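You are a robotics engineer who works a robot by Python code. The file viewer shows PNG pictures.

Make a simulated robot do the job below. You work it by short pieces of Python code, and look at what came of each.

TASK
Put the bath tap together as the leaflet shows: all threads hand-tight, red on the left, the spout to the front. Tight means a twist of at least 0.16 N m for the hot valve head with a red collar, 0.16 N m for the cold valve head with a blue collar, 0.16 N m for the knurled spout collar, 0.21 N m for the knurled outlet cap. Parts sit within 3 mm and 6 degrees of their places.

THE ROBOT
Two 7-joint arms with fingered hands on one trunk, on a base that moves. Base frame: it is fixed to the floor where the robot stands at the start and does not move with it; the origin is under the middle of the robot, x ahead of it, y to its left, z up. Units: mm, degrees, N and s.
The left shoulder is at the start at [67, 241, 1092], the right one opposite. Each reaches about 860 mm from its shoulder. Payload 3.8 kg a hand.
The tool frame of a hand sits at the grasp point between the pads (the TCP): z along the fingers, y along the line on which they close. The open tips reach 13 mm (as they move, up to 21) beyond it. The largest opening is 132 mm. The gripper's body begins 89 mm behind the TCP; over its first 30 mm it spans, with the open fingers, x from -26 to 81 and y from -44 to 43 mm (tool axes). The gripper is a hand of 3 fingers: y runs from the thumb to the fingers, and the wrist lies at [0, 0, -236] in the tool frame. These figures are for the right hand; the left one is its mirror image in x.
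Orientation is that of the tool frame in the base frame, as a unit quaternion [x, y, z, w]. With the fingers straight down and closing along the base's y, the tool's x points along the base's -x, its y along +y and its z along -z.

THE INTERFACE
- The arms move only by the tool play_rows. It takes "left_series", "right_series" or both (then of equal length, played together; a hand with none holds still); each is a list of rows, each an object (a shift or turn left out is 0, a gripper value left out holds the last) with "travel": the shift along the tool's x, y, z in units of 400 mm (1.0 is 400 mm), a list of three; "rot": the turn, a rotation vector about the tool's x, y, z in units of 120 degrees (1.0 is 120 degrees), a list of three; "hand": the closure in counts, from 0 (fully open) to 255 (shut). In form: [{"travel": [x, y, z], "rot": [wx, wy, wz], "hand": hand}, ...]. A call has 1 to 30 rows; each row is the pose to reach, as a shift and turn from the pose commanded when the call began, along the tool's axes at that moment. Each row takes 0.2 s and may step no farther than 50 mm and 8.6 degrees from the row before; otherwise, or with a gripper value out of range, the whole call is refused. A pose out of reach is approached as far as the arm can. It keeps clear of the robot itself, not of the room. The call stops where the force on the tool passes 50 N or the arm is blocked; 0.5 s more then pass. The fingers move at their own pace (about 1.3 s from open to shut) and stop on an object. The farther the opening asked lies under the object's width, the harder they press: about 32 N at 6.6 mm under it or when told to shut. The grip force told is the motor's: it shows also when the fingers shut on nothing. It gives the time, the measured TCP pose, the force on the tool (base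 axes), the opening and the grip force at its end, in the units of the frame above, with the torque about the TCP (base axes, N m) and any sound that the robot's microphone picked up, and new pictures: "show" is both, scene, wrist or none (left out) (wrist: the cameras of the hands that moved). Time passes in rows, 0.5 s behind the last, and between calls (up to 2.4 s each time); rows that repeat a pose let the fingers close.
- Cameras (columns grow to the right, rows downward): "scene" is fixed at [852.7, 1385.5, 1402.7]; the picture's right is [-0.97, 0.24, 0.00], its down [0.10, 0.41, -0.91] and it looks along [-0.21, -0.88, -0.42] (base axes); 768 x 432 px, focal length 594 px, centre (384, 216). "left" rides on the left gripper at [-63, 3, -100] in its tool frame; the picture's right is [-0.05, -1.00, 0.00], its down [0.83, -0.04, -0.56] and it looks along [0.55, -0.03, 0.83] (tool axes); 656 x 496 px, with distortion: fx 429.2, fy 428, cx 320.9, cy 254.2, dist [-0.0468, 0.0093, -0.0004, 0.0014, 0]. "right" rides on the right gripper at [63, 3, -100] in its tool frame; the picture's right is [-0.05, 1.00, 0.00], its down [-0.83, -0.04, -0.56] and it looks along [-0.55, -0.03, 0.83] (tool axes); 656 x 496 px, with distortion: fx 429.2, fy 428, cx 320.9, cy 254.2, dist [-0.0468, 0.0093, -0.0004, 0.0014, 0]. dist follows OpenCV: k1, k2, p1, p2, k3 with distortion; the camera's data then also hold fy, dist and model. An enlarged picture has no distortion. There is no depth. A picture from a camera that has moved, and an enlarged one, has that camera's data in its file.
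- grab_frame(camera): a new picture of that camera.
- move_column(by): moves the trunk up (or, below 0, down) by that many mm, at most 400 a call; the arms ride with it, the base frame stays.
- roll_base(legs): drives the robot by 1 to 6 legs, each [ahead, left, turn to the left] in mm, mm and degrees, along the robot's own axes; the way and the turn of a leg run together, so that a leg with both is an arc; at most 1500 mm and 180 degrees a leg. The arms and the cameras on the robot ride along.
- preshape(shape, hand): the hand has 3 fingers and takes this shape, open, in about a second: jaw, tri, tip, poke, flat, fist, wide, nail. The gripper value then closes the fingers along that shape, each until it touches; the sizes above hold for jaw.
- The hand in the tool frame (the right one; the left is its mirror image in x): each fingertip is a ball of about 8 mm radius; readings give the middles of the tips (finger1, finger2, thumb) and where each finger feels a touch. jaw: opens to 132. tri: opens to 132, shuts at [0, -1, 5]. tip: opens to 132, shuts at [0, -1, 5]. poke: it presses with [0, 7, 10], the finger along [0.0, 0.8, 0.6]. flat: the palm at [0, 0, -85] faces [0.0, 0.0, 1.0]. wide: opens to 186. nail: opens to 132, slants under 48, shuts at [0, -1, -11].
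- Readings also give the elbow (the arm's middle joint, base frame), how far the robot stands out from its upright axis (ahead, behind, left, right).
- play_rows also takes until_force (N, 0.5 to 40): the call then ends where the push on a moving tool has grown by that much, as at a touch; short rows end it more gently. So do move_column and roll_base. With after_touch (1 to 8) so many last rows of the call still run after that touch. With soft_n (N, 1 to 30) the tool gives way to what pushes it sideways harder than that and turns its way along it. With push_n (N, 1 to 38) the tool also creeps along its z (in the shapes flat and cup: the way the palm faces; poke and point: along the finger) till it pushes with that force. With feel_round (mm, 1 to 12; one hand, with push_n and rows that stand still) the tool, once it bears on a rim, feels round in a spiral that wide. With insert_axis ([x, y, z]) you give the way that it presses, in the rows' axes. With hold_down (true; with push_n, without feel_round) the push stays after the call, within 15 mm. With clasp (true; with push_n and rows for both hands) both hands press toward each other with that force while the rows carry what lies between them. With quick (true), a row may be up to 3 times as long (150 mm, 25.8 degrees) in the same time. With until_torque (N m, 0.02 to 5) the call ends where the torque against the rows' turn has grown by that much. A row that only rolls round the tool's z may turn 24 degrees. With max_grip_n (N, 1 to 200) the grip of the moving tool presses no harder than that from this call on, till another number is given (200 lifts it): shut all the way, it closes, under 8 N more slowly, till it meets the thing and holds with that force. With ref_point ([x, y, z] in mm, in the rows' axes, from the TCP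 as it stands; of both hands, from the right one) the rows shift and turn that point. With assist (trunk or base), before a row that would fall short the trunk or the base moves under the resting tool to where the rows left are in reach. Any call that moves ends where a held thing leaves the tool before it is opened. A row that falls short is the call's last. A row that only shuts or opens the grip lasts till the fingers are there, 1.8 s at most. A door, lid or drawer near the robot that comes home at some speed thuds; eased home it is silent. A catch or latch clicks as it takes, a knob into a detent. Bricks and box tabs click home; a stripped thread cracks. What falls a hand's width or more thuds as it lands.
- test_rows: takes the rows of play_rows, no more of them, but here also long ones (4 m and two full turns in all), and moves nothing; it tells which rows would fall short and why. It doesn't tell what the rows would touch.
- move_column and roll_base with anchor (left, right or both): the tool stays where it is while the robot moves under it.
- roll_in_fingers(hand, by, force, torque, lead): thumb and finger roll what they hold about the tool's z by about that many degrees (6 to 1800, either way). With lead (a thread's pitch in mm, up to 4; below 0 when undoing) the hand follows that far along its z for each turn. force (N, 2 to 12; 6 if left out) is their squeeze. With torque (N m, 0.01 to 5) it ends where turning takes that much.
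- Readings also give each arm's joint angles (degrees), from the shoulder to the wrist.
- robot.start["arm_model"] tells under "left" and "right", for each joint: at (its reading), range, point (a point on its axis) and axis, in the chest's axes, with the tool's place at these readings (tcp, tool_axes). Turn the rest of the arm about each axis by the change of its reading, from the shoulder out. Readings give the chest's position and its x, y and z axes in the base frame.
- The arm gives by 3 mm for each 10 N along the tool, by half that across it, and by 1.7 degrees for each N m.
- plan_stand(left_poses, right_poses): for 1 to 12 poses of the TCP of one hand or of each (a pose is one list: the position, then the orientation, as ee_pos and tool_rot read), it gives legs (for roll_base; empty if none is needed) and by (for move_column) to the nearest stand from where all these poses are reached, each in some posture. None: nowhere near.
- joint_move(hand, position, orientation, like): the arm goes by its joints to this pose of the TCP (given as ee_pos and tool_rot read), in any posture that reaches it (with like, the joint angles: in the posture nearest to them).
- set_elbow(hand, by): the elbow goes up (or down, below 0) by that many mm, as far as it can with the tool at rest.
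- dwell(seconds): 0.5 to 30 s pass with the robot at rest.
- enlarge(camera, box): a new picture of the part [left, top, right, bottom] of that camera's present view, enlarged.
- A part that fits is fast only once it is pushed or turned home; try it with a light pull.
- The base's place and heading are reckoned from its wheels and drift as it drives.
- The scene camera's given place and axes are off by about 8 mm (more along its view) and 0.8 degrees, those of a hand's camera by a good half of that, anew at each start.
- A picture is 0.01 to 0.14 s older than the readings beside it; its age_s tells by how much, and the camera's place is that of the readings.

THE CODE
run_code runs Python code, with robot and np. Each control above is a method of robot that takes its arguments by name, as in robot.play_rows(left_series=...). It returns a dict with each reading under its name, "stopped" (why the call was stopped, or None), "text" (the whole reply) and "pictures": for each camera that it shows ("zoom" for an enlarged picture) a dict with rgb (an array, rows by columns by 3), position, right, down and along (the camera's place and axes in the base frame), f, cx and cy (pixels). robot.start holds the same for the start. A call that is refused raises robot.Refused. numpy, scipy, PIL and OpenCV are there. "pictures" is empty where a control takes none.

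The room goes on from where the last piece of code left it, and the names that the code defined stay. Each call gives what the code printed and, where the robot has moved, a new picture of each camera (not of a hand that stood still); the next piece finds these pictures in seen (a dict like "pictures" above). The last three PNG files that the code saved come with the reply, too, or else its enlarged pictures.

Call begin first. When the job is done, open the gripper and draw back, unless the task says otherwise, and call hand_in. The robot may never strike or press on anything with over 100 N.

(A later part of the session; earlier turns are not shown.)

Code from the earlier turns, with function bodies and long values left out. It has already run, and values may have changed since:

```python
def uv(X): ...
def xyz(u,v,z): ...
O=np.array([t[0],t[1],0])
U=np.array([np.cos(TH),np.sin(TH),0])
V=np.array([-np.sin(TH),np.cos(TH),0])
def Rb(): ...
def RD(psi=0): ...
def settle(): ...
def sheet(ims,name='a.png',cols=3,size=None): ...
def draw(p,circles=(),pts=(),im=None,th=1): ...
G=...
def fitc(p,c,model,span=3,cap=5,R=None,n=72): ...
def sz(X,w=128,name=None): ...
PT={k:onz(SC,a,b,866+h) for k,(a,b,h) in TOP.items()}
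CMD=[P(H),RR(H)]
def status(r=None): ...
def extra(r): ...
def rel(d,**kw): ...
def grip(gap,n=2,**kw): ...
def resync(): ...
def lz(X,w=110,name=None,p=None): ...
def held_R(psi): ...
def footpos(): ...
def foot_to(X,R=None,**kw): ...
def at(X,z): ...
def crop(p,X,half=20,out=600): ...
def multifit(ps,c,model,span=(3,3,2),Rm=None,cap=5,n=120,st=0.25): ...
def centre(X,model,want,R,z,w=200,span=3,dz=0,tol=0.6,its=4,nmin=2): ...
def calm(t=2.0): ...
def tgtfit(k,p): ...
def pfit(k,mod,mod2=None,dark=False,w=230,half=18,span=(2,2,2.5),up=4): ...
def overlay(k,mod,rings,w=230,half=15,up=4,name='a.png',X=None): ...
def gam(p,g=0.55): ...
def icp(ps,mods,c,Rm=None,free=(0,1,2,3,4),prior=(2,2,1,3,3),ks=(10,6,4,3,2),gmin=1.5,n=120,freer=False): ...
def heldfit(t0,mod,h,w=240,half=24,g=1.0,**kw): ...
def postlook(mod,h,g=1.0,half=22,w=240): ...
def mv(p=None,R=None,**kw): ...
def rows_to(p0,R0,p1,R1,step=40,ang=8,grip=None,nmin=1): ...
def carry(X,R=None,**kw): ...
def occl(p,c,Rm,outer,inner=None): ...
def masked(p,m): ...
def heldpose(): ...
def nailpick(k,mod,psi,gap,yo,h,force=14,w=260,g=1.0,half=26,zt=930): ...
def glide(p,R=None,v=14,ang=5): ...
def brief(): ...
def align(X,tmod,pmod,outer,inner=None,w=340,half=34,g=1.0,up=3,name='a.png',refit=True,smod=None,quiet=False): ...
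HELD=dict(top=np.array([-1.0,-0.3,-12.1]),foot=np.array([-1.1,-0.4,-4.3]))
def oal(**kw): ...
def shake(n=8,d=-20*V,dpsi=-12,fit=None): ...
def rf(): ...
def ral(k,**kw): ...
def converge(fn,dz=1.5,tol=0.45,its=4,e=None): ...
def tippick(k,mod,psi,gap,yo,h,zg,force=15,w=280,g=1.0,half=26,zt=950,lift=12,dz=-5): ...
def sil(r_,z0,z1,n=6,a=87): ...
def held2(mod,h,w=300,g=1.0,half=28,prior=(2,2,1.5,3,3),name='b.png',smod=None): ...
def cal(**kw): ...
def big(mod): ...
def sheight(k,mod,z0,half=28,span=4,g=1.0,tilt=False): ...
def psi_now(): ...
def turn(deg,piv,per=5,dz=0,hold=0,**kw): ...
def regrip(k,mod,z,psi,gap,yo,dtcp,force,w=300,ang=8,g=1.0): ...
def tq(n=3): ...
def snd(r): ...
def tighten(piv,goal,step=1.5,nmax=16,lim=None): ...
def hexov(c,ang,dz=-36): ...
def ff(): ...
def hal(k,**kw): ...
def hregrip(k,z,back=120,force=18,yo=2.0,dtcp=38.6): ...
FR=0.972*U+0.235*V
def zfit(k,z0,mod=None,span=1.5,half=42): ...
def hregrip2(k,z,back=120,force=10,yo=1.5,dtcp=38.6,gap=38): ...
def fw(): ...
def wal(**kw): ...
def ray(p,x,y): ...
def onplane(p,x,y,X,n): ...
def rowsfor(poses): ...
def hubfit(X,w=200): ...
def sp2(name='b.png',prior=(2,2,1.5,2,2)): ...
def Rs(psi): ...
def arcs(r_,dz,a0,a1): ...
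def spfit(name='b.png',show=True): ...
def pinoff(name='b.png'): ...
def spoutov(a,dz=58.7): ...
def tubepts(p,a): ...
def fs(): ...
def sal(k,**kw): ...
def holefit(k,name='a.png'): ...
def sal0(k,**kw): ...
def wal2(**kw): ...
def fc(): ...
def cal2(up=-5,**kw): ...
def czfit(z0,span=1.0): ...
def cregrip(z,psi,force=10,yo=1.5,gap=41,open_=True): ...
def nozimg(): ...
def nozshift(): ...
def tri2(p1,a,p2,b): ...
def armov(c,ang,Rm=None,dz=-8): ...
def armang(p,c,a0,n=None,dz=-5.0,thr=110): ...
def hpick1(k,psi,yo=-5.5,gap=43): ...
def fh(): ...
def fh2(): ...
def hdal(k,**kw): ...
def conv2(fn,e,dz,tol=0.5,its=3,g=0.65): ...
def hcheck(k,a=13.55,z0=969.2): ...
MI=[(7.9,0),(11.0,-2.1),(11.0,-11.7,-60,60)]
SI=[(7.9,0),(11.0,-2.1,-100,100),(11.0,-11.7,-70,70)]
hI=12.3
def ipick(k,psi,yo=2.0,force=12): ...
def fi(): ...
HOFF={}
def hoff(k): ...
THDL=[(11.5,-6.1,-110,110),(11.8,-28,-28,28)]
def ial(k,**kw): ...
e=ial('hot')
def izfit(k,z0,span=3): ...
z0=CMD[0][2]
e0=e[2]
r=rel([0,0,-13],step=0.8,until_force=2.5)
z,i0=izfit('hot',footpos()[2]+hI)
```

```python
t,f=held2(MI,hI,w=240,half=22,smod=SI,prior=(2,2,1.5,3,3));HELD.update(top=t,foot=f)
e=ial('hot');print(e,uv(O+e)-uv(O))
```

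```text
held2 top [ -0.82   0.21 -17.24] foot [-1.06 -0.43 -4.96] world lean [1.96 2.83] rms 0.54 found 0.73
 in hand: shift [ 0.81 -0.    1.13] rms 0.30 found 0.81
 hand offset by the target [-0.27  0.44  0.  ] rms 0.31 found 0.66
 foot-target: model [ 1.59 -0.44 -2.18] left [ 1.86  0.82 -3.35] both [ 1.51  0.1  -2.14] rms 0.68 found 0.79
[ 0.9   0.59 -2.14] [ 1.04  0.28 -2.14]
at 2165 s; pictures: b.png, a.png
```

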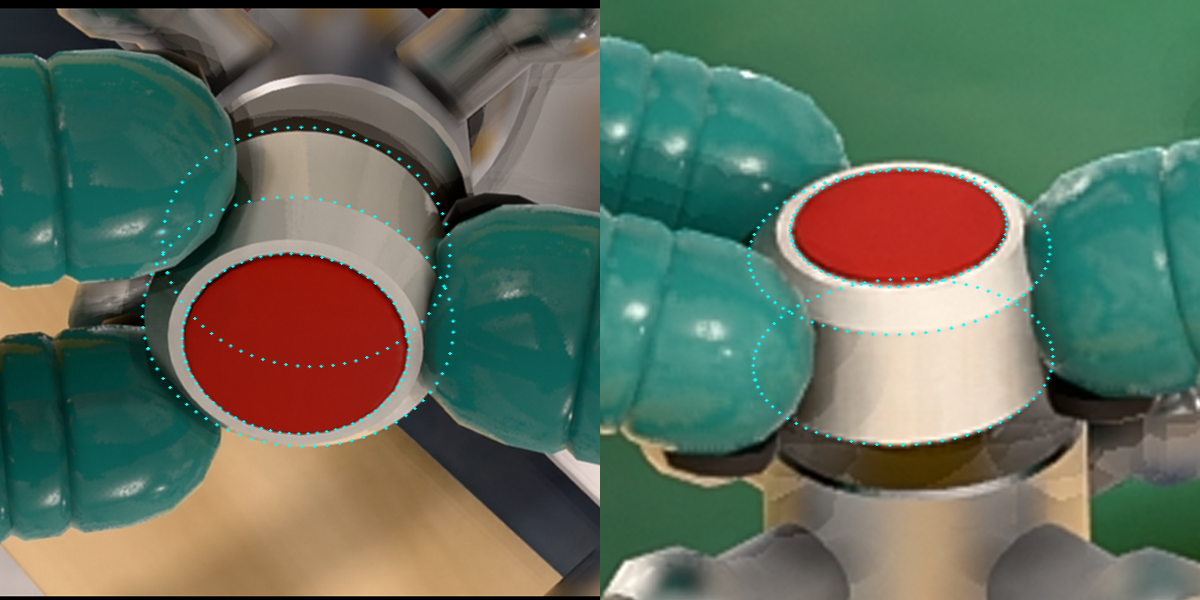

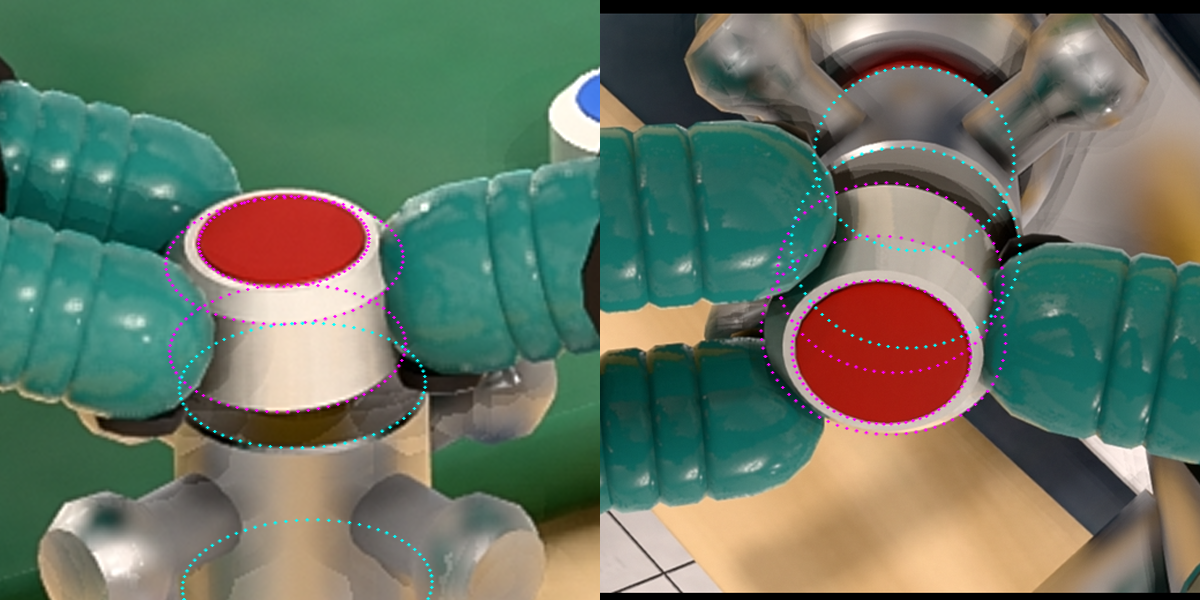

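```python
rel([0,0,3.2],step=1);settle();fi()
foot_to(footpos(),held_R(58));settle();fi()
e=ial('hot',quiet=True);print(e)
e=conv2(lambda:ial('hot',quiet=True),e,0.8,tol=0.35,its=4);print(e)
z0=CMD[0][2];e0=e[2]
r=rel([0,0,-9],step=0.7,until_force=2.5);print(status(),snd(r),'foot about %.1f below the stem top'%(z0-CMD[0][2]-e0));print(tq(2));brief()
fi();e=ial('hot');print(e)
```

```text
held2 top [ -0.55   0.2  -16.79] foot [-0.7  -0.31 -4.5 ] world lean [1.2  2.74] rms 0.56 found 0.76
held2 top [ -0.45   0.21 -16.63] foot [-0.55 -0.26 -4.34] world lean [-0.06  0.21] rms 0.63 found 0.70
 foot-target: model [ 2.07 -0.09  1.1 ] left [1.28 1.15 0.51] both [1.04 0.69 1.24] rms 0.53 found 0.80
[0.27 1.01 1.24]
 foot-target: model [ 1.58 -0.73  0.73] left [0.79 0.38 0.1 ] both [ 0.44 -0.32  1.19] rms 0.66 found 0.80
[ 0.01 -0.14  1.19]
tcp [401.55 544.79 963.8 ] F [-0.1 -0.2  0.4] T [-0.01  0.06  0.  ] gap 13.6 grip 12.0 STOP: stopped in row 12 (left hand): the force on the tool changed by as much as was asked; the commanded pose now lies on the row's line, as far along as the tool got [] foot about 6.5 below the stem top
(array([ 0.  , -0.02,  0.01]), array([-1.05, -0.1 ,  0.5 ]))
t 2173 gap 13.5 grip 12.3 [[-12.3, 12.2, -11.5], [11.1, 13.1, -11.4], [0.5, -16.6, -12.0]] [[-7.0, 6.6, -6.9], [5.7, 7.5, -6.0], [-1.0, -10.6, -11.2]]
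held2 top [ -1.16   0.29 -17.64] foot [-1.45 -0.11 -5.35] world lean [-0.07  0.86] rms 0.73 found 0.63
 in hand: shift [ 1.17 -0.08  1.69] rms 0.25 found 0.80
 hand offset by the target [-0.49  1.81  0.  ] rms 0.43 found 0.51
 foot-target: model [ 1.23 -2.5  -6.5 ] left [ 1.35  0.68 -8.18] both [ 1.27  0.56 -7.97] rms 0.43 found 0.57
[ 0.53  0.95 -7.97]
at 2173 s; pictures: scene, left, b.png, a.png
```

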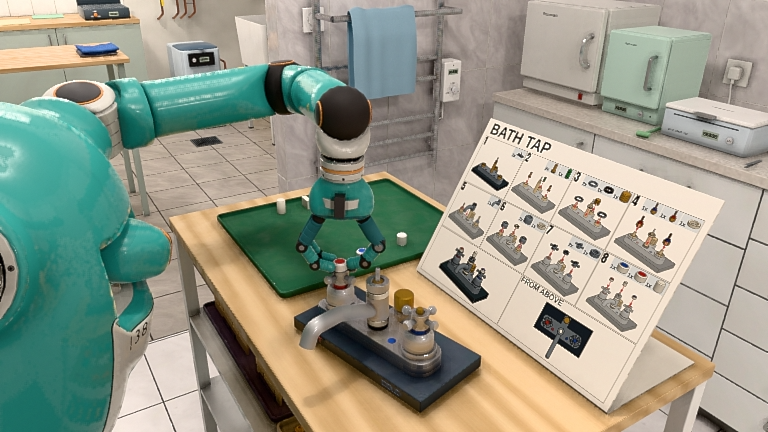

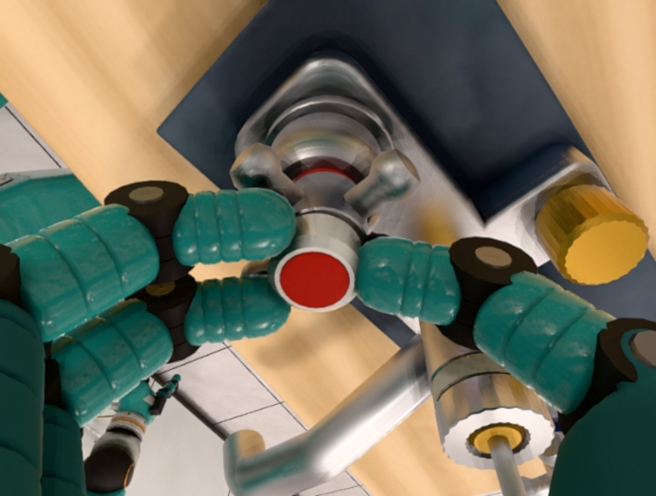

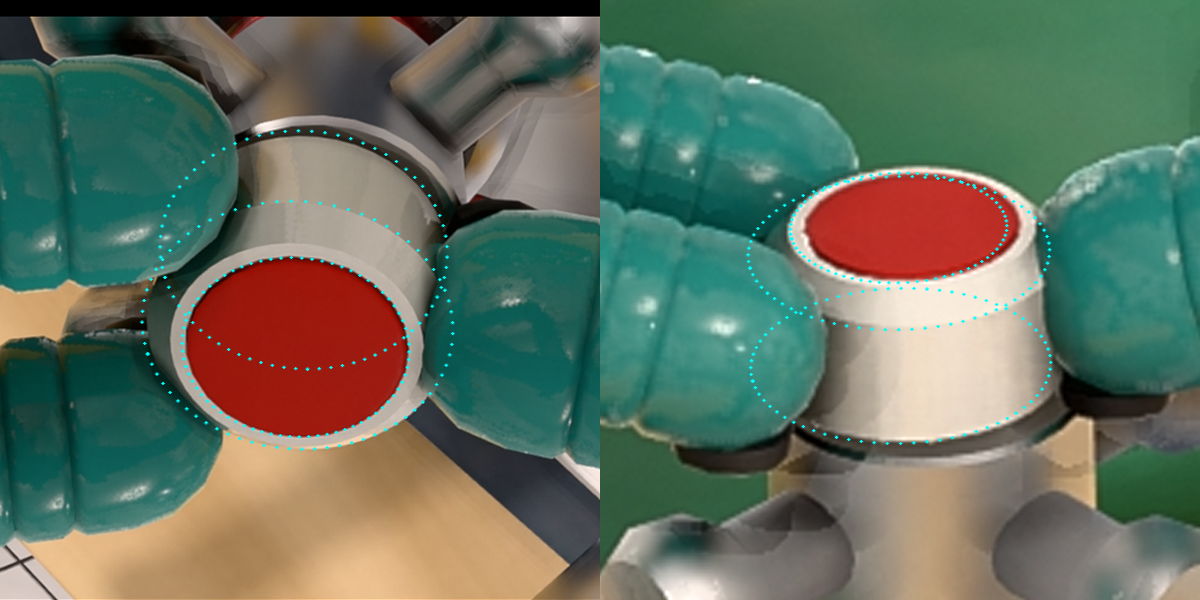

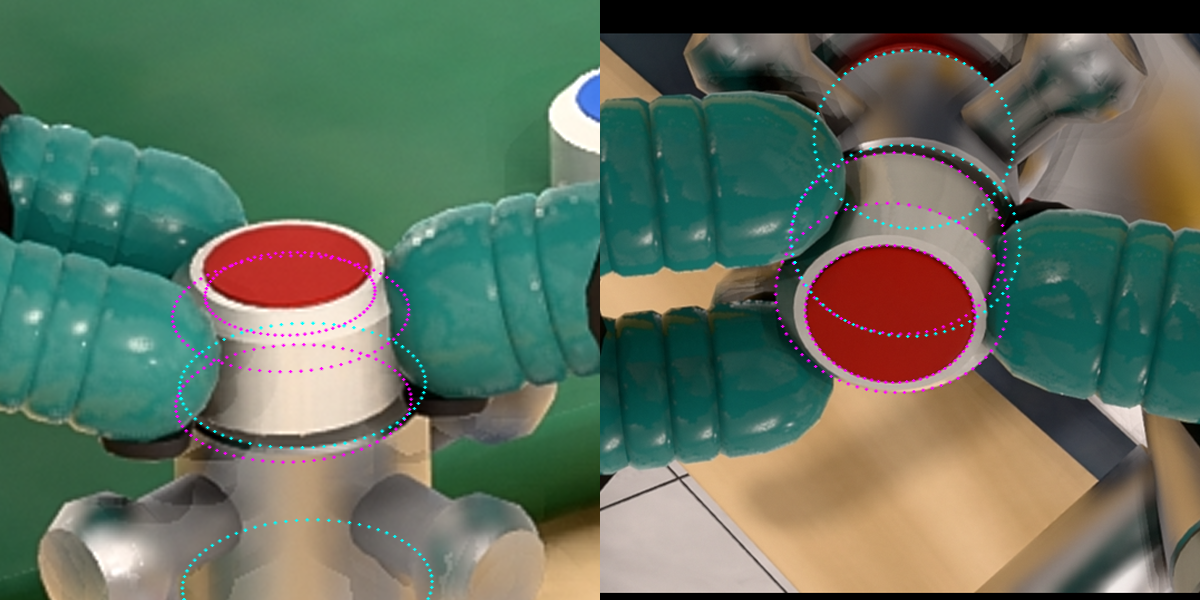

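```python
import inspect
print(status())
```

```text
tcp [401.55 544.79 963.8 ] F [-0.9 -0.4  0.3] T [-0.02 -0.02  0.01] gap 13.5 grip 12.3
at 2173 s; pictures: none, as the robot has not moved
```

```python
z,im0=izfit('hot',982)
r=mv(nmin=5,hold=0,push_n=6);print(status(),extra(r));print(r['text'][:900])
z,im1=izfit('hot',982)
sheet([im0,im1],'c.png',2,size=(600,600))
```

```text
button top z 981.79 rms 0.89 found 0.83
tcp [400.21 545.86 963.7 ] F [-2.9 -0.5  7.6] T [-0.02 -0.04 -0.01] gap 13.5 grip 11.8  ['left_mean force: [-2.47, 0.05, 4.97]', 'left_fingertips: [[-12.3, 12.2, -11.5], [11.1, 13.1, -11.4], [0.0, -17.0, -12.8]]', 'left_touch: [[-7.2, 6.6, -7.5], [6.8, 7.5, -6.2], [-0.8, -11.0, -9.8]]', "left joints allow a turn about the tool's z of: [240.0, -100.0]"]
clock: 2174.1
left_ee_pos: [753.8, 652.1, 963.7]
left_tool_rot: [0.787, 0.616, 0.018, 0.01]
left_force: [-2.9, -0.5, 7.6]
left_mean force: [-2.47, 0.05, 4.97]
left_wrist_torque: [-0.02, -0.04, -0.01]
left_finger_gap: 13.5
left_finger_force: 11.8
left_shape: nail
left_fingertips: [[-12.3, 12.2, -11.5], [11.1, 13.1, -11.4], [0.0, -17.0, -12.8]]
left_touch: [[-7.2, 6.6, -7.5], [6.8, 7.5, -6.2], [-0.8, -11.0, -9.8]]
left_joint angles: [101.9, 46.4, -66.2, 108.0, -83.3, 95.2, 72.2]
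left_elbow: [794.7, 354.7, 1170.4]
right_ee_pos: [1185.1, 1135.7, 499.1]
right_tool_rot: [1.0, -0.017, -0.004, 0.0]
right_force: [0.4, 0.2, -0.5]
right_mean force: [0.05, -0.2, 0.31]
right_wrist_torque: [-0.03, 0.01, -0.01]
right_finger_gap: 132.0
right_finger_force: 0.0
right_shape: jaw
right_fingertips: [[12.2, 74.2, 5.5], [-12.2, 74.3, 6.0], [0.1, -76.0, 4.0]]
right_joint angles: [-12.2, 69.4, -55.8, 97.4, 7.6, 
 button top z 981.36 rms 0.97 found 0.76
at 2174 s; pictures: scene, c.png
```

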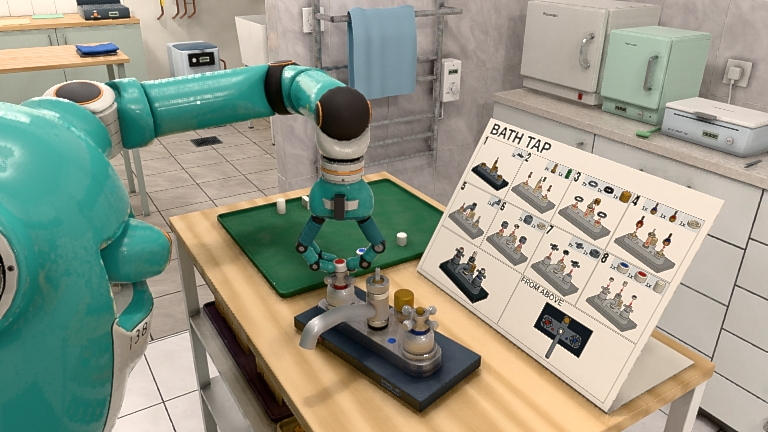

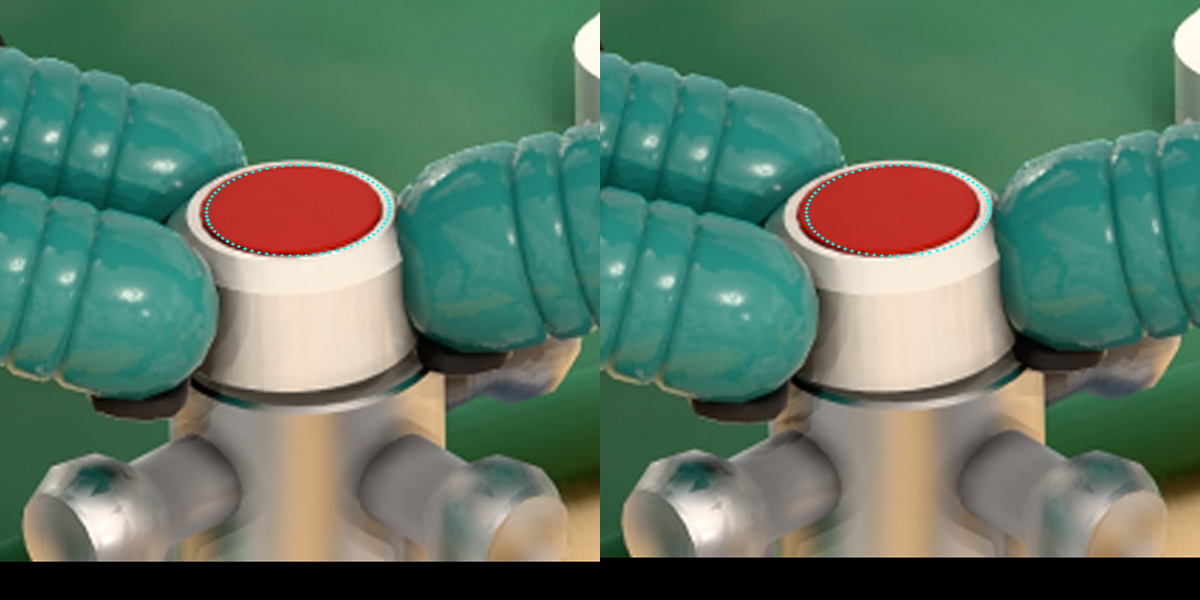

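```python
r=mv(nmin=4,hold=0,push_n=10);print(status(),extra(r)[:3])
z,im0=izfit('hot',981.5)
resync();print(CMD[0])
r=grip(26,2);print(status())
z,im1=izfit('hot',981.5)
sheet([im0,im1],'c.png',2,size=(600,600))
```

```text
tcp [400.31 545.83 963.4 ] F [-2.3 -0.3  8.1] T [-0.01 -0.04  0.02] gap 13.9 grip 11.9  ['left_mean force: [-2.18, -0.17, 8.83]', 'left_fingertips: [[-11.8, 12.5, -11.8], [12.0, 13.1, -12.1], [0.0, -17.0, -12.8]]', 'left_touch: [[-7.3, 6.8, -6.7], [6.4, 7.8, -5.8], [-1.3, -10.9, -11.0]]']
 button top z 981.30 rms 0.90 found 0.74
[753.9 652.1 963.4]
tcp [400.4 545.8 963.5] F [ 0.2 -0.4 -0.3] T [0.04 0.   0.  ] gap 25.8 grip 0.0 
 button top z 981.12 rms 0.88 found 0.81
at 2177 s; pictures: scene, left, c.png
```

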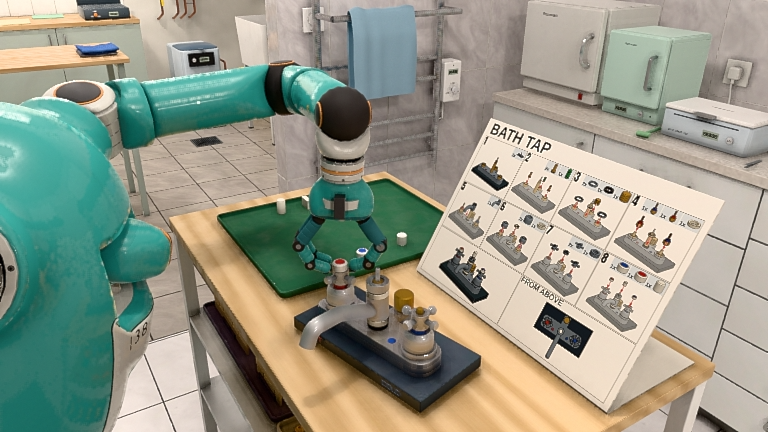

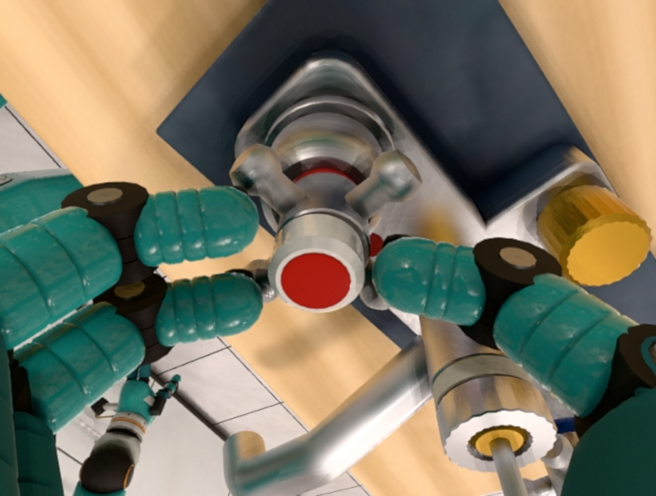

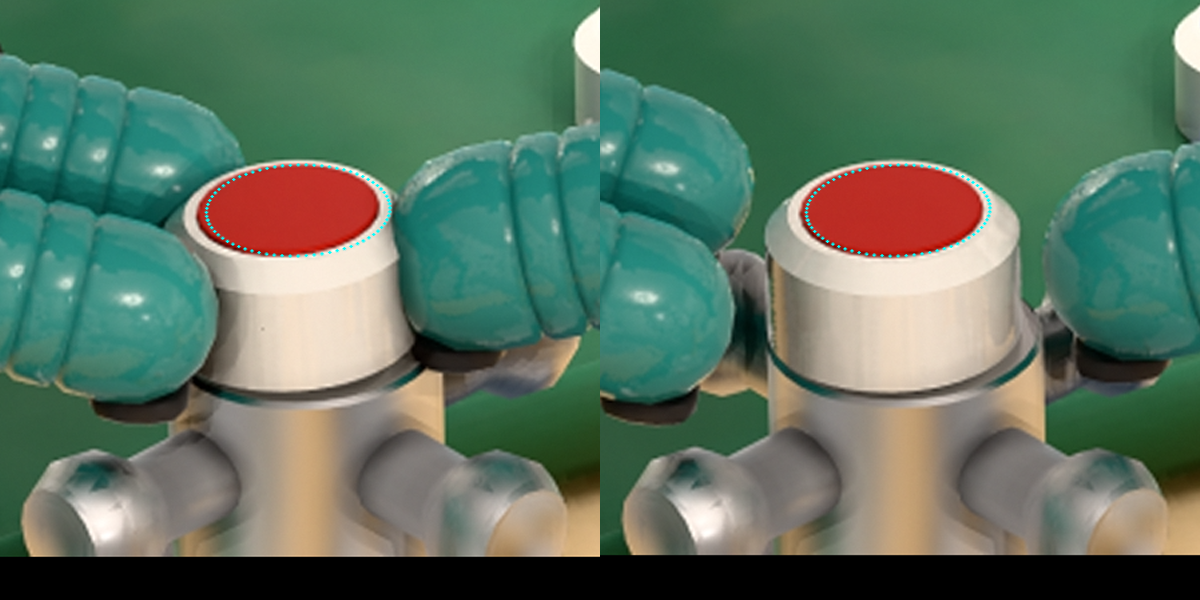

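```python
grip(32,1)
r=rel([0,0,45],step=4);print(status());calm(1)
z,im1=izfit('hot',981.3)
c,im2=hcheck('hot')
p=robot.enlarge(camera='scene',box=[580,248,680,348])['pictures']['zoom']
from PIL import Image
Image.fromarray(p['rgb']).save('l8.png')
sheet([im1,im2],'c.png',2,size=(600,600))
```

```text
tcp [ 401.32  546.03 1005.4 ] F [ 0.  -0.3  0. ] T [ 0.    0.   -0.01] gap 30.5 grip 0.1 
 button top z 981.09 rms 0.86 found 0.76
 handle top z 969.22 rms 0.56 found 0.88
at 2182 s; pictures: scene, left, l8.png, c.png
```

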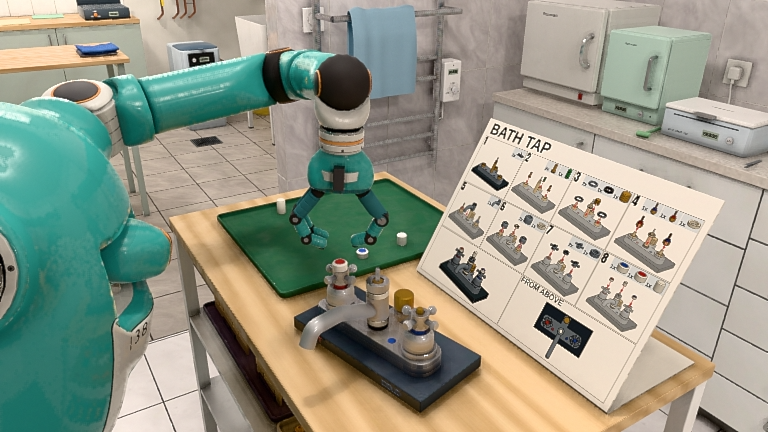

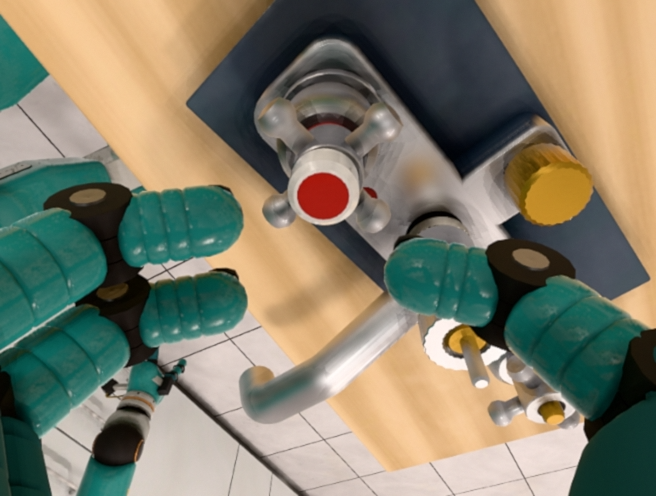

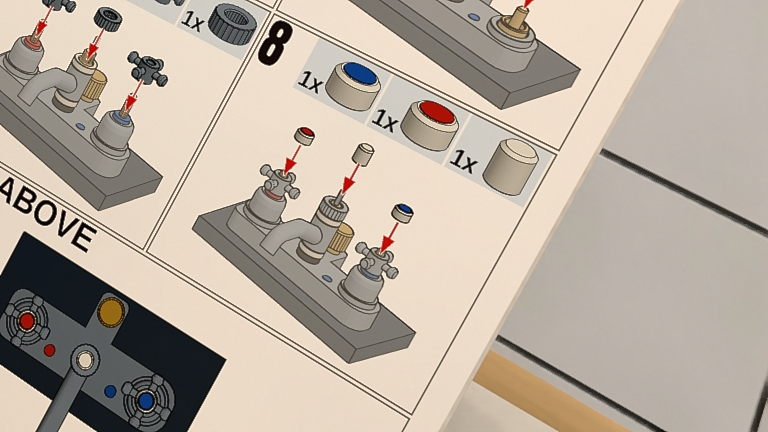

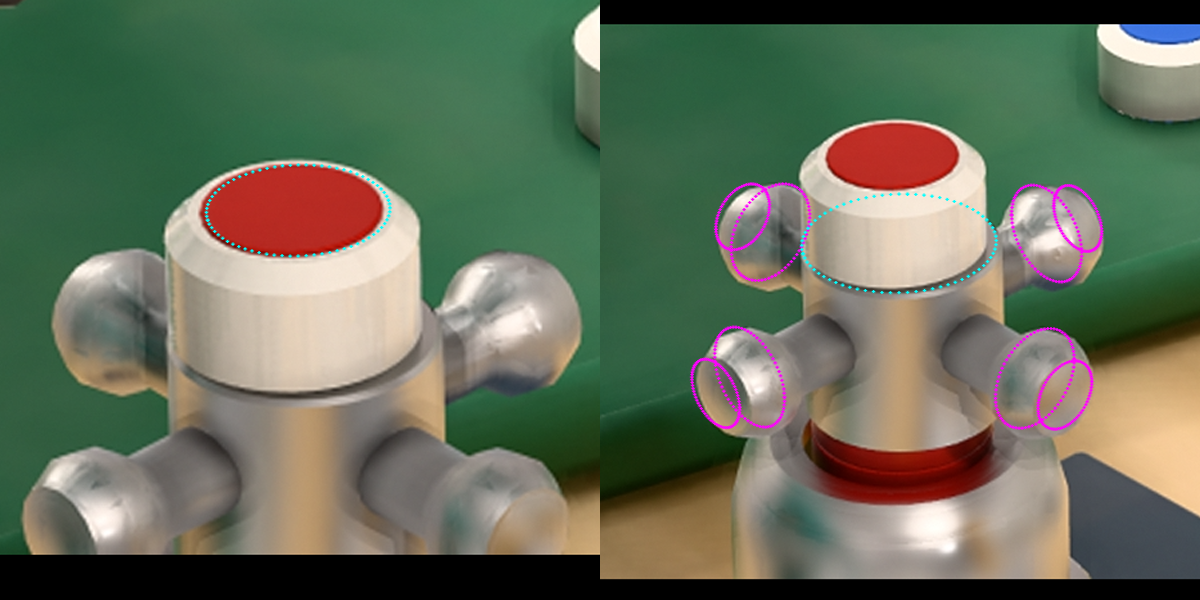

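```python
print(psi_now(),uv(PT['bidx']),uv(PT['knob']))
glide(xyz(370,470,1005),RD(58),v=25);grip(30,1)
glide(at(PT['bidx'],950)-RD(58).apply([0,2,0]),RD(58),v=30);calm(1);print(status())
```

```text
57.8453699038507 [260.48 370.64 878.36] [168.49 365.49 884.67]
tcp [258.79 371.85 951.3 ] F [0.5 1.1 0. ] T [ 0.01 -0.02  0.02] gap 31.3 grip 0.0
at 2187 s; pictures: scene, left
```

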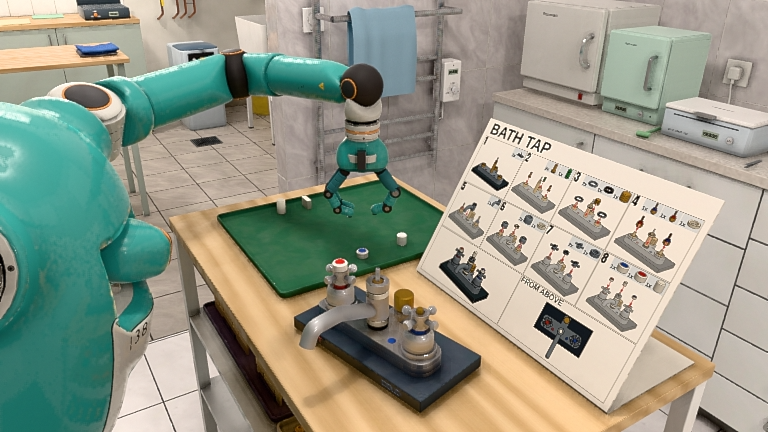

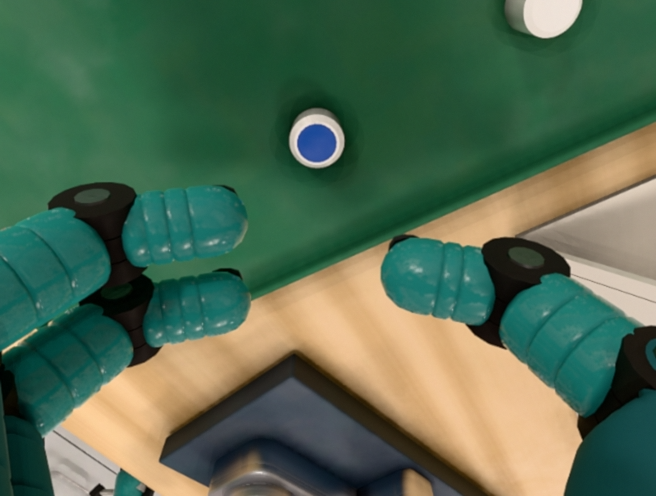

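```python
ipick('bidx',63)
fi()
```

```text
seen [260.61 370.34 878.36] score 0.91 in tool [-1.15  1.54  6.52]
 seen [260.8  370.44 878.36] score 0.91 in tool [0.48 1.79 0.02]
tcp [259.4  371.44 862.2 ] F [-0.3  0.7  1.1] T [0.02 0.   0.  ] gap 31.4 grip 0.0 STOP: stopped in row 14 (left hand): the force on the tool changed by as much as was asked; the commanded pose now lies on the row's line, as far along as the tool got
tcp [259.27 371.38 861.9 ] F [ 0.6 -0.4  3.9] T [ 0.   -0.06 -0.01] gap 31.7 grip 0.0  ['left_fingertips: [[-11.8, 22.9, -10.7], [11.9, 22.8, -11.3], [0.2, -24.1, -12.6]]', 'left_touch: [[-11.0, 18.1, -2.5], [13.2, 18.5, -3.2], [0.2, -24.6, -3.2]]']
tcp [259.36 371.66 861.3 ] F [-0.2  0.5  1.6] T [-0.03 -0.01  0.02] gap 14.3 grip 11.9  ['left_fingertips: [[-11.9, 12.6, -10.5], [12.7, 12.8, -11.0], [-0.3, -18.0, -13.7]]', 'left_touch: [[-7.2, 7.9, -6.7], [7.6, 8.3, -6.0], [-1.2, -11.1, -11.2]]']
tcp [261.42 370.25 870.4 ] F [ 0.8 -0.1  0.5] T [ 0.   -0.01  0.02] gap 12.7 grip 11.9  ['left_fingertips: [[-11.9, 12.6, -10.5], [11.9, 14.3, -10.7], [-0.2, -17.3, -12.4]]', 'left_touch: [[-7.2, 8.0, -7.2], [7.5, 8.4, -5.0], [-1.0, -10.7, -9.7]]']
held top [ -0.39   0.8  -15.75] foot [-0.36 -0.01 -3.48] lean 3.8 rms 0.27 found 0.77
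held2 top [ -0.2    0.78 -15.44] foot [-0.15 -0.04 -3.16] world lean [ 3.24 -1.79] rms 0.56 found 0.71
at 2198 s; pictures: scene, left, b.png
```

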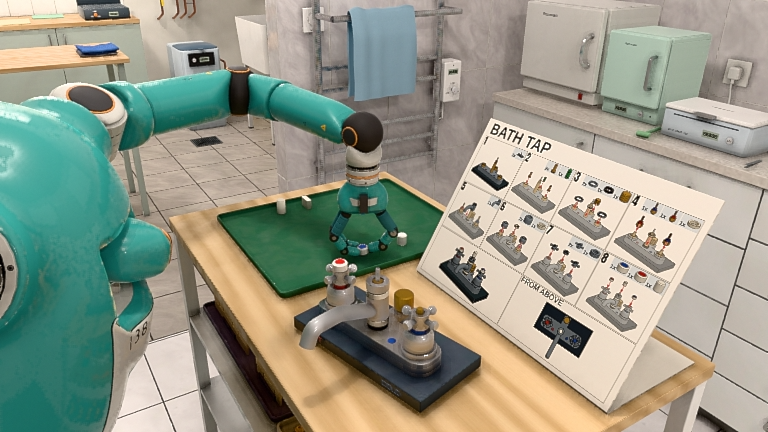

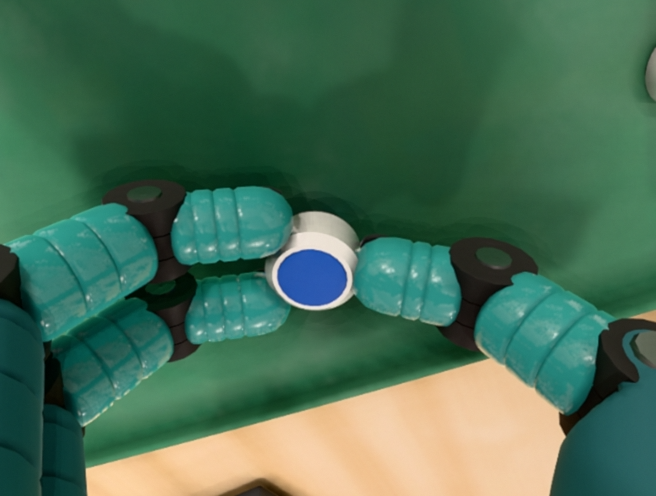

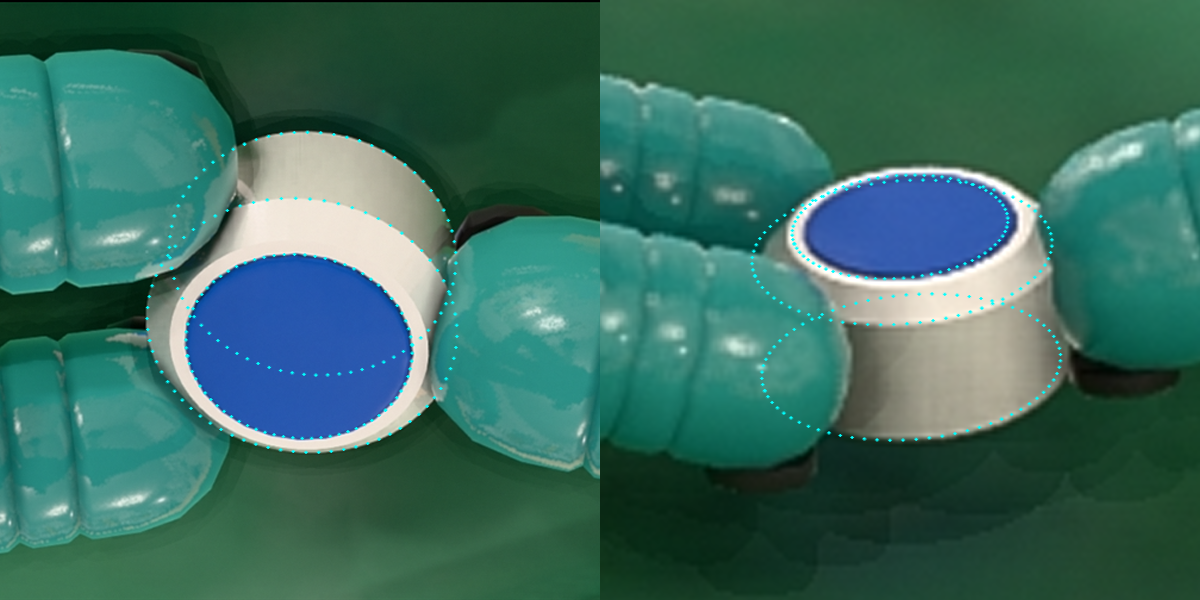

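```python
rel([0,0,8],step=3)
shake(n=6,d=-15*V,dpsi=-10,fit=fi);print(status())
```

```text
t 2200 gap 12.4 grip 11.6 [[-11.9, 12.6, -10.5], [12.0, 13.1, -11.5], [0.6, -16.0, -11.5]] [[-6.4, 8.8, -6.2], [7.2, 7.7, -5.2], [-1.1, -11.3, -9.5]]
t 2201 gap 12.1 grip 12.6 [[-11.9, 12.6, -10.5], [12.0, 13.1, -11.5], [0.6, -16.0, -11.5]] [[-6.4, 8.4, -6.4], [7.2, 7.9, -4.3], [-1.0, -10.9, -11.0]]
held2 top [ -0.7    0.13 -15.97] foot [-0.73 -0.5  -3.69] world lean [ 2.69 -1.09] rms 0.38 found 0.73
t 2202 gap 12.1 grip 12.0 [[-11.9, 12.6, -10.5], [12.0, 13.1, -11.5], [0.6, -16.0, -11.5]] [[-7.9, 7.9, -6.2], [7.1, 8.2, -4.6], [-1.0, -10.9, -11.7]]
t 2204 gap 12.1 grip 12.3 [[-11.9, 12.6, -10.5], [12.0, 13.1, -11.5], [0.6, -16.0, -11.5]] [[-6.0, 8.5, -6.4], [7.5, 8.3, -5.4], [-0.7, -10.2, -10.6]]
held2 top [ -0.48   0.13 -15.66] foot [-0.5  -0.53 -3.38] world lean [ 2.87 -1.25] rms 0.54 found 0.71
t 2205 gap 12.1 grip 11.7 [[-11.9, 12.6, -10.5], [12.0, 13.1, -11.5], [0.6, -16.0, -11.5]] [[-7.3, 8.7, -5.5], [7.3, 8.6, -5.0], [-1.8, -11.2, -10.4]]
t 2206 gap 12.0 grip 12.6 [[-11.9, 12.6, -10.5], [12.0, 13.1, -11.5], [0.6, -16.0, -11.5]] [[-6.3, 7.8, -5.9], [6.7, 7.7, -5.3], [-1.7, -10.1, -11.3]]
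held2 top [ -0.65  -0.06 -15.81] foot [-0.61 -0.62 -3.52] world lean [ 2.25 -1.22] rms 0.45 found 0.73
tcp [260.92 370.94 878.1 ] F [ 0.2  0.9 -0.7] T [0.01 0.02 0.01] gap 12.0 grip 12.6
at 2206 s; pictures: scene, left, b.png
```

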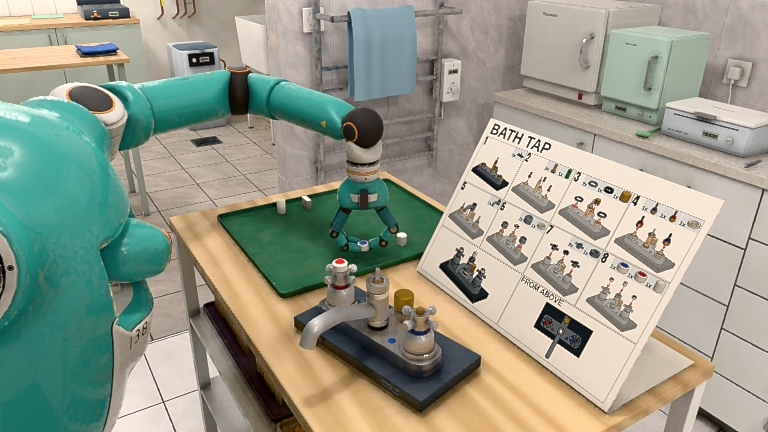

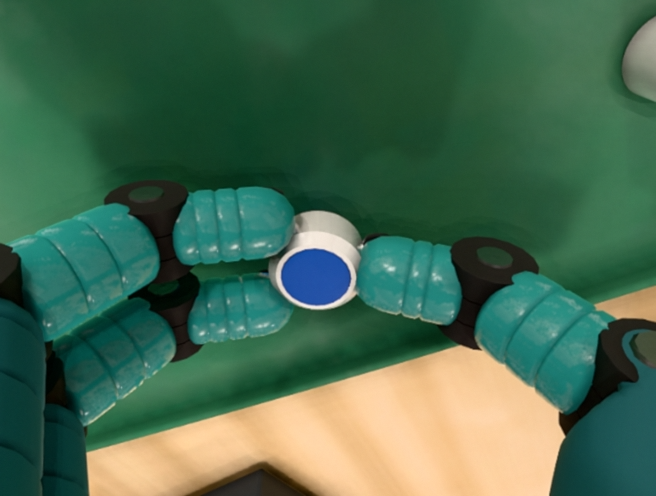

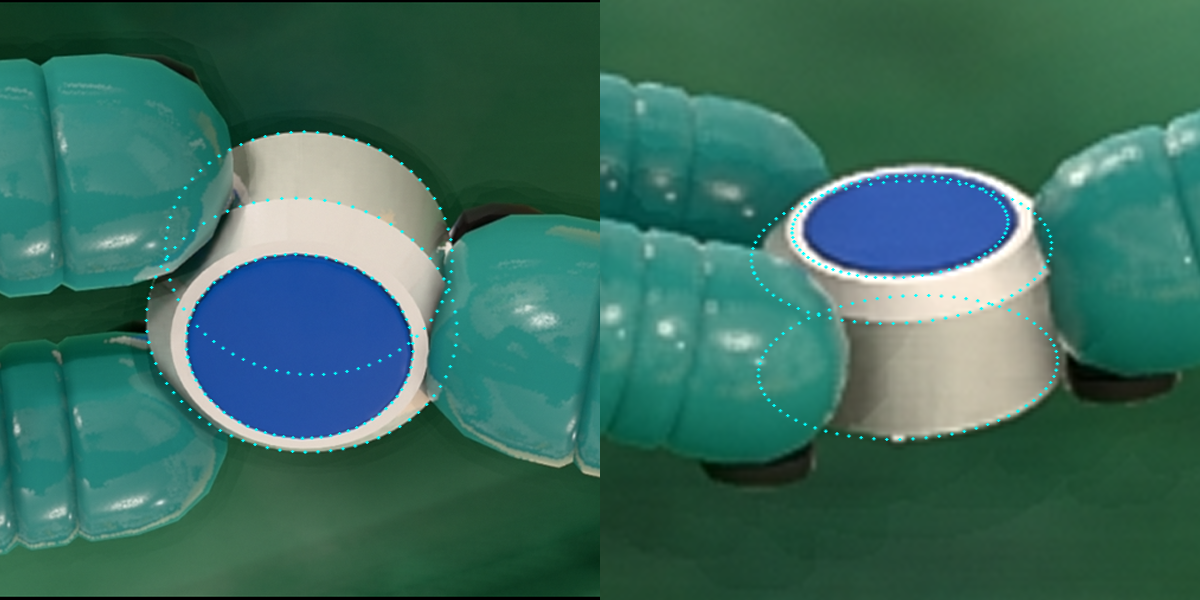

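```python
carry(xyz(370,360,892),RD(40),v=16,ang=4);brief()
carry(xyz(400,380,1005),RD(13.6),v=16,ang=4);brief()
carry(xyz(425,470,1005),v=18);brief()
carry(at(G['hot']+55*FR,1005),v=18);brief()
carry(at(G['cold']+55*FR,1005),v=18);brief()
carry(at(G['cold']+55*FR,1005),RD(58),v=18,ang=5);brief()
carry(at(G['cold'],1003),v=14);calm(2);brief();print(status())
hoff('cold');fi()
```

```text
t 2208 gap 12.0 grip 12.1 [[-11.9, 12.6, -10.5], [12.0, 13.1, -11.5], [0.6, -16.0, -11.5]] [[-6.4, 7.9, -6.7], [7.4, 8.3, -5.7], [-0.8, -11.6, -11.0]]
t 2211 gap 12.0 grip 12.2 [[-11.9, 12.6, -10.5], [12.0, 13.1, -11.5], [0.6, -16.0, -11.5]] [[-7.3, 9.0, -6.3], [7.2, 7.8, -5.4], [-0.8, -10.7, -11.3]]
t 2213 gap 12.0 grip 12.3 [[-11.9, 12.6, -10.5], [12.0, 13.1, -11.5], [0.6, -16.0, -11.5]] [[-7.5, 7.5, -6.4], [7.1, 7.9, -4.5], [-0.6, -11.4, -11.1]]
t 2215 gap 12.0 grip 12.0 [[-11.9, 12.6, -10.5], [12.0, 13.1, -11.5], [0.6, -16.0, -11.5]] [[-7.4, 7.7, -7.2], [6.5, 8.1, -5.8], [-1.5, -10.6, -11.5]]
t 2218 gap 12.0 grip 11.7 [[-11.9, 12.6, -10.5], [12.0, 13.1, -11.5], [0.6, -16.0, -11.5]] [[-7.1, 8.0, -6.8], [6.6, 7.8, -4.9], [-1.7, -10.7, -11.2]]
t 2222 gap 12.0 grip 11.7 [[-11.9, 12.6, -10.5], [12.0, 13.1, -11.5], [0.6, -16.0, -11.5]] [[-6.7, 7.6, -7.0], [7.5, 8.5, -4.3], [-1.6, -10.8, -11.0]]
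t 2226 gap 12.0 grip 12.2 [[-11.9, 12.6, -10.5], [12.0, 13.1, -11.5], [0.6, -16.0, -11.5]] [[-7.9, 7.5, -7.0], [7.2, 7.9, -4.9], [-0.6, -11.2, -10.6]]
tcp [363.8  697.75 999.7 ] F [-0.6  0.2 -0.1] T [0.01 0.   0.02] gap 12.0 grip 12.2 
stem [ 0.77 -1.    0.  ] handle-stem [-0.58  0.37  0.  ] 0.7266070392368664 0.8916666666666667 0.6434101101882285 0.9290780141843972
held2 top [ -1.5   -0.14 -17.04] foot [-1.81 -0.85 -4.76] world lean [ 3.74 -0.77] rms 0.75 found 0.65
at 2226 s; pictures: scene, left, c.png, b.png
```

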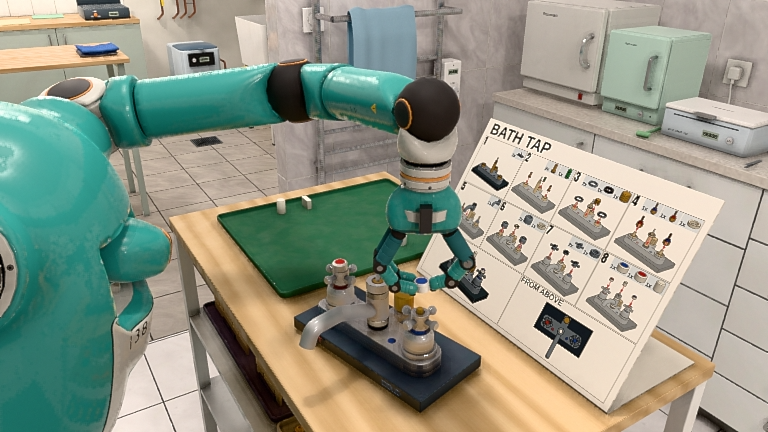

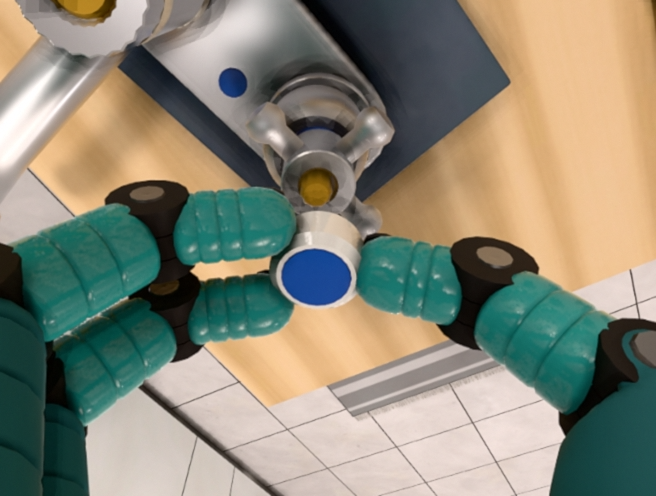

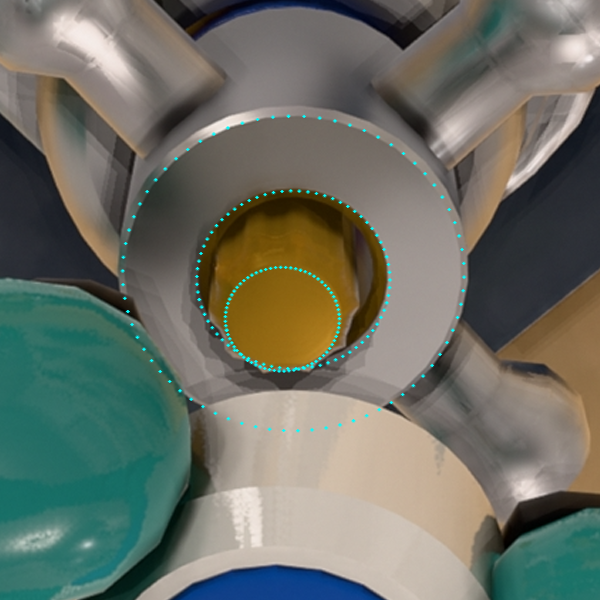

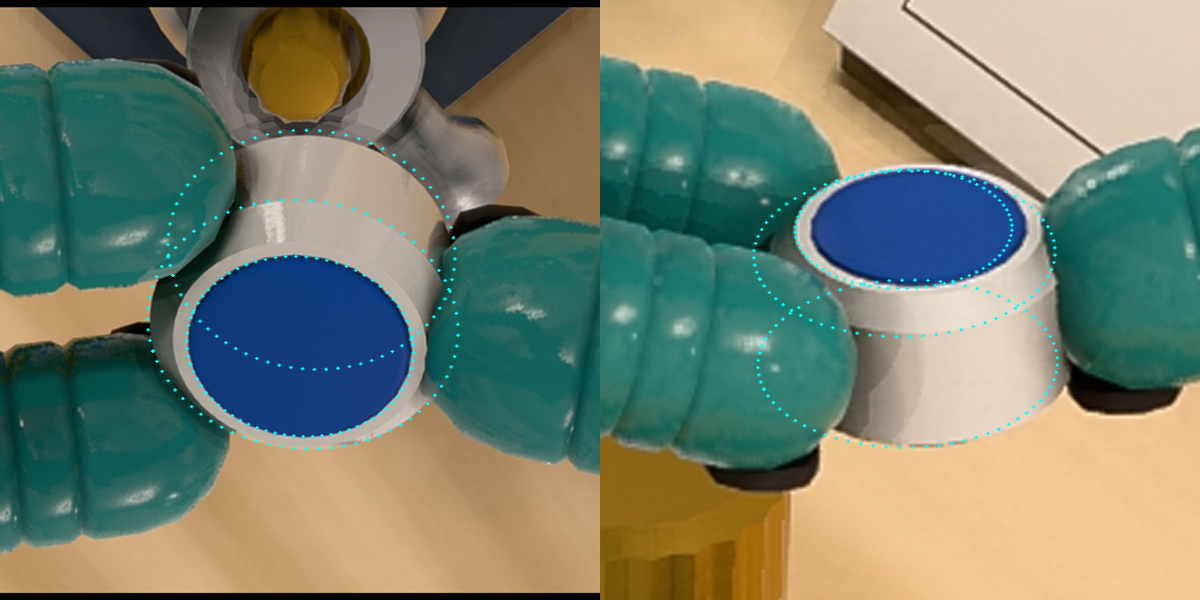

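```python
HELD.update(top=np.array([-0.6,-0.1,-15.8]),foot=np.array([-0.62,-0.72,-3.52]))
R=held_R(58)
carry(at(G['cold'],990),R,v=8,ang=2);carry(at(G['cold'],980.5),R,v=6);calm(1.5);print(status())
e=ial('cold');print(uv(e+O)-uv(O))
```

```text
tcp [363.52 697.85 977.4 ] F [ 0.3 -0.9 -0.4] T [0.03 0.04 0.02] gap 12.0 grip 12.2 
 in hand: shift [ 0.06 -0.01  0.11] rms 0.25 found 0.79
 hand offset by the target [-0.68 -0.28  0.  ] rms 0.68 found 0.76
 foot-target: model [0.95 0.62 6.06] left [0.21 0.43 5.95] both [-0.19 -0.1   6.92] rms 0.59 found 0.78
[-0.77  0.27  6.92]
at 2229 s; pictures: scene, left, a.png
```

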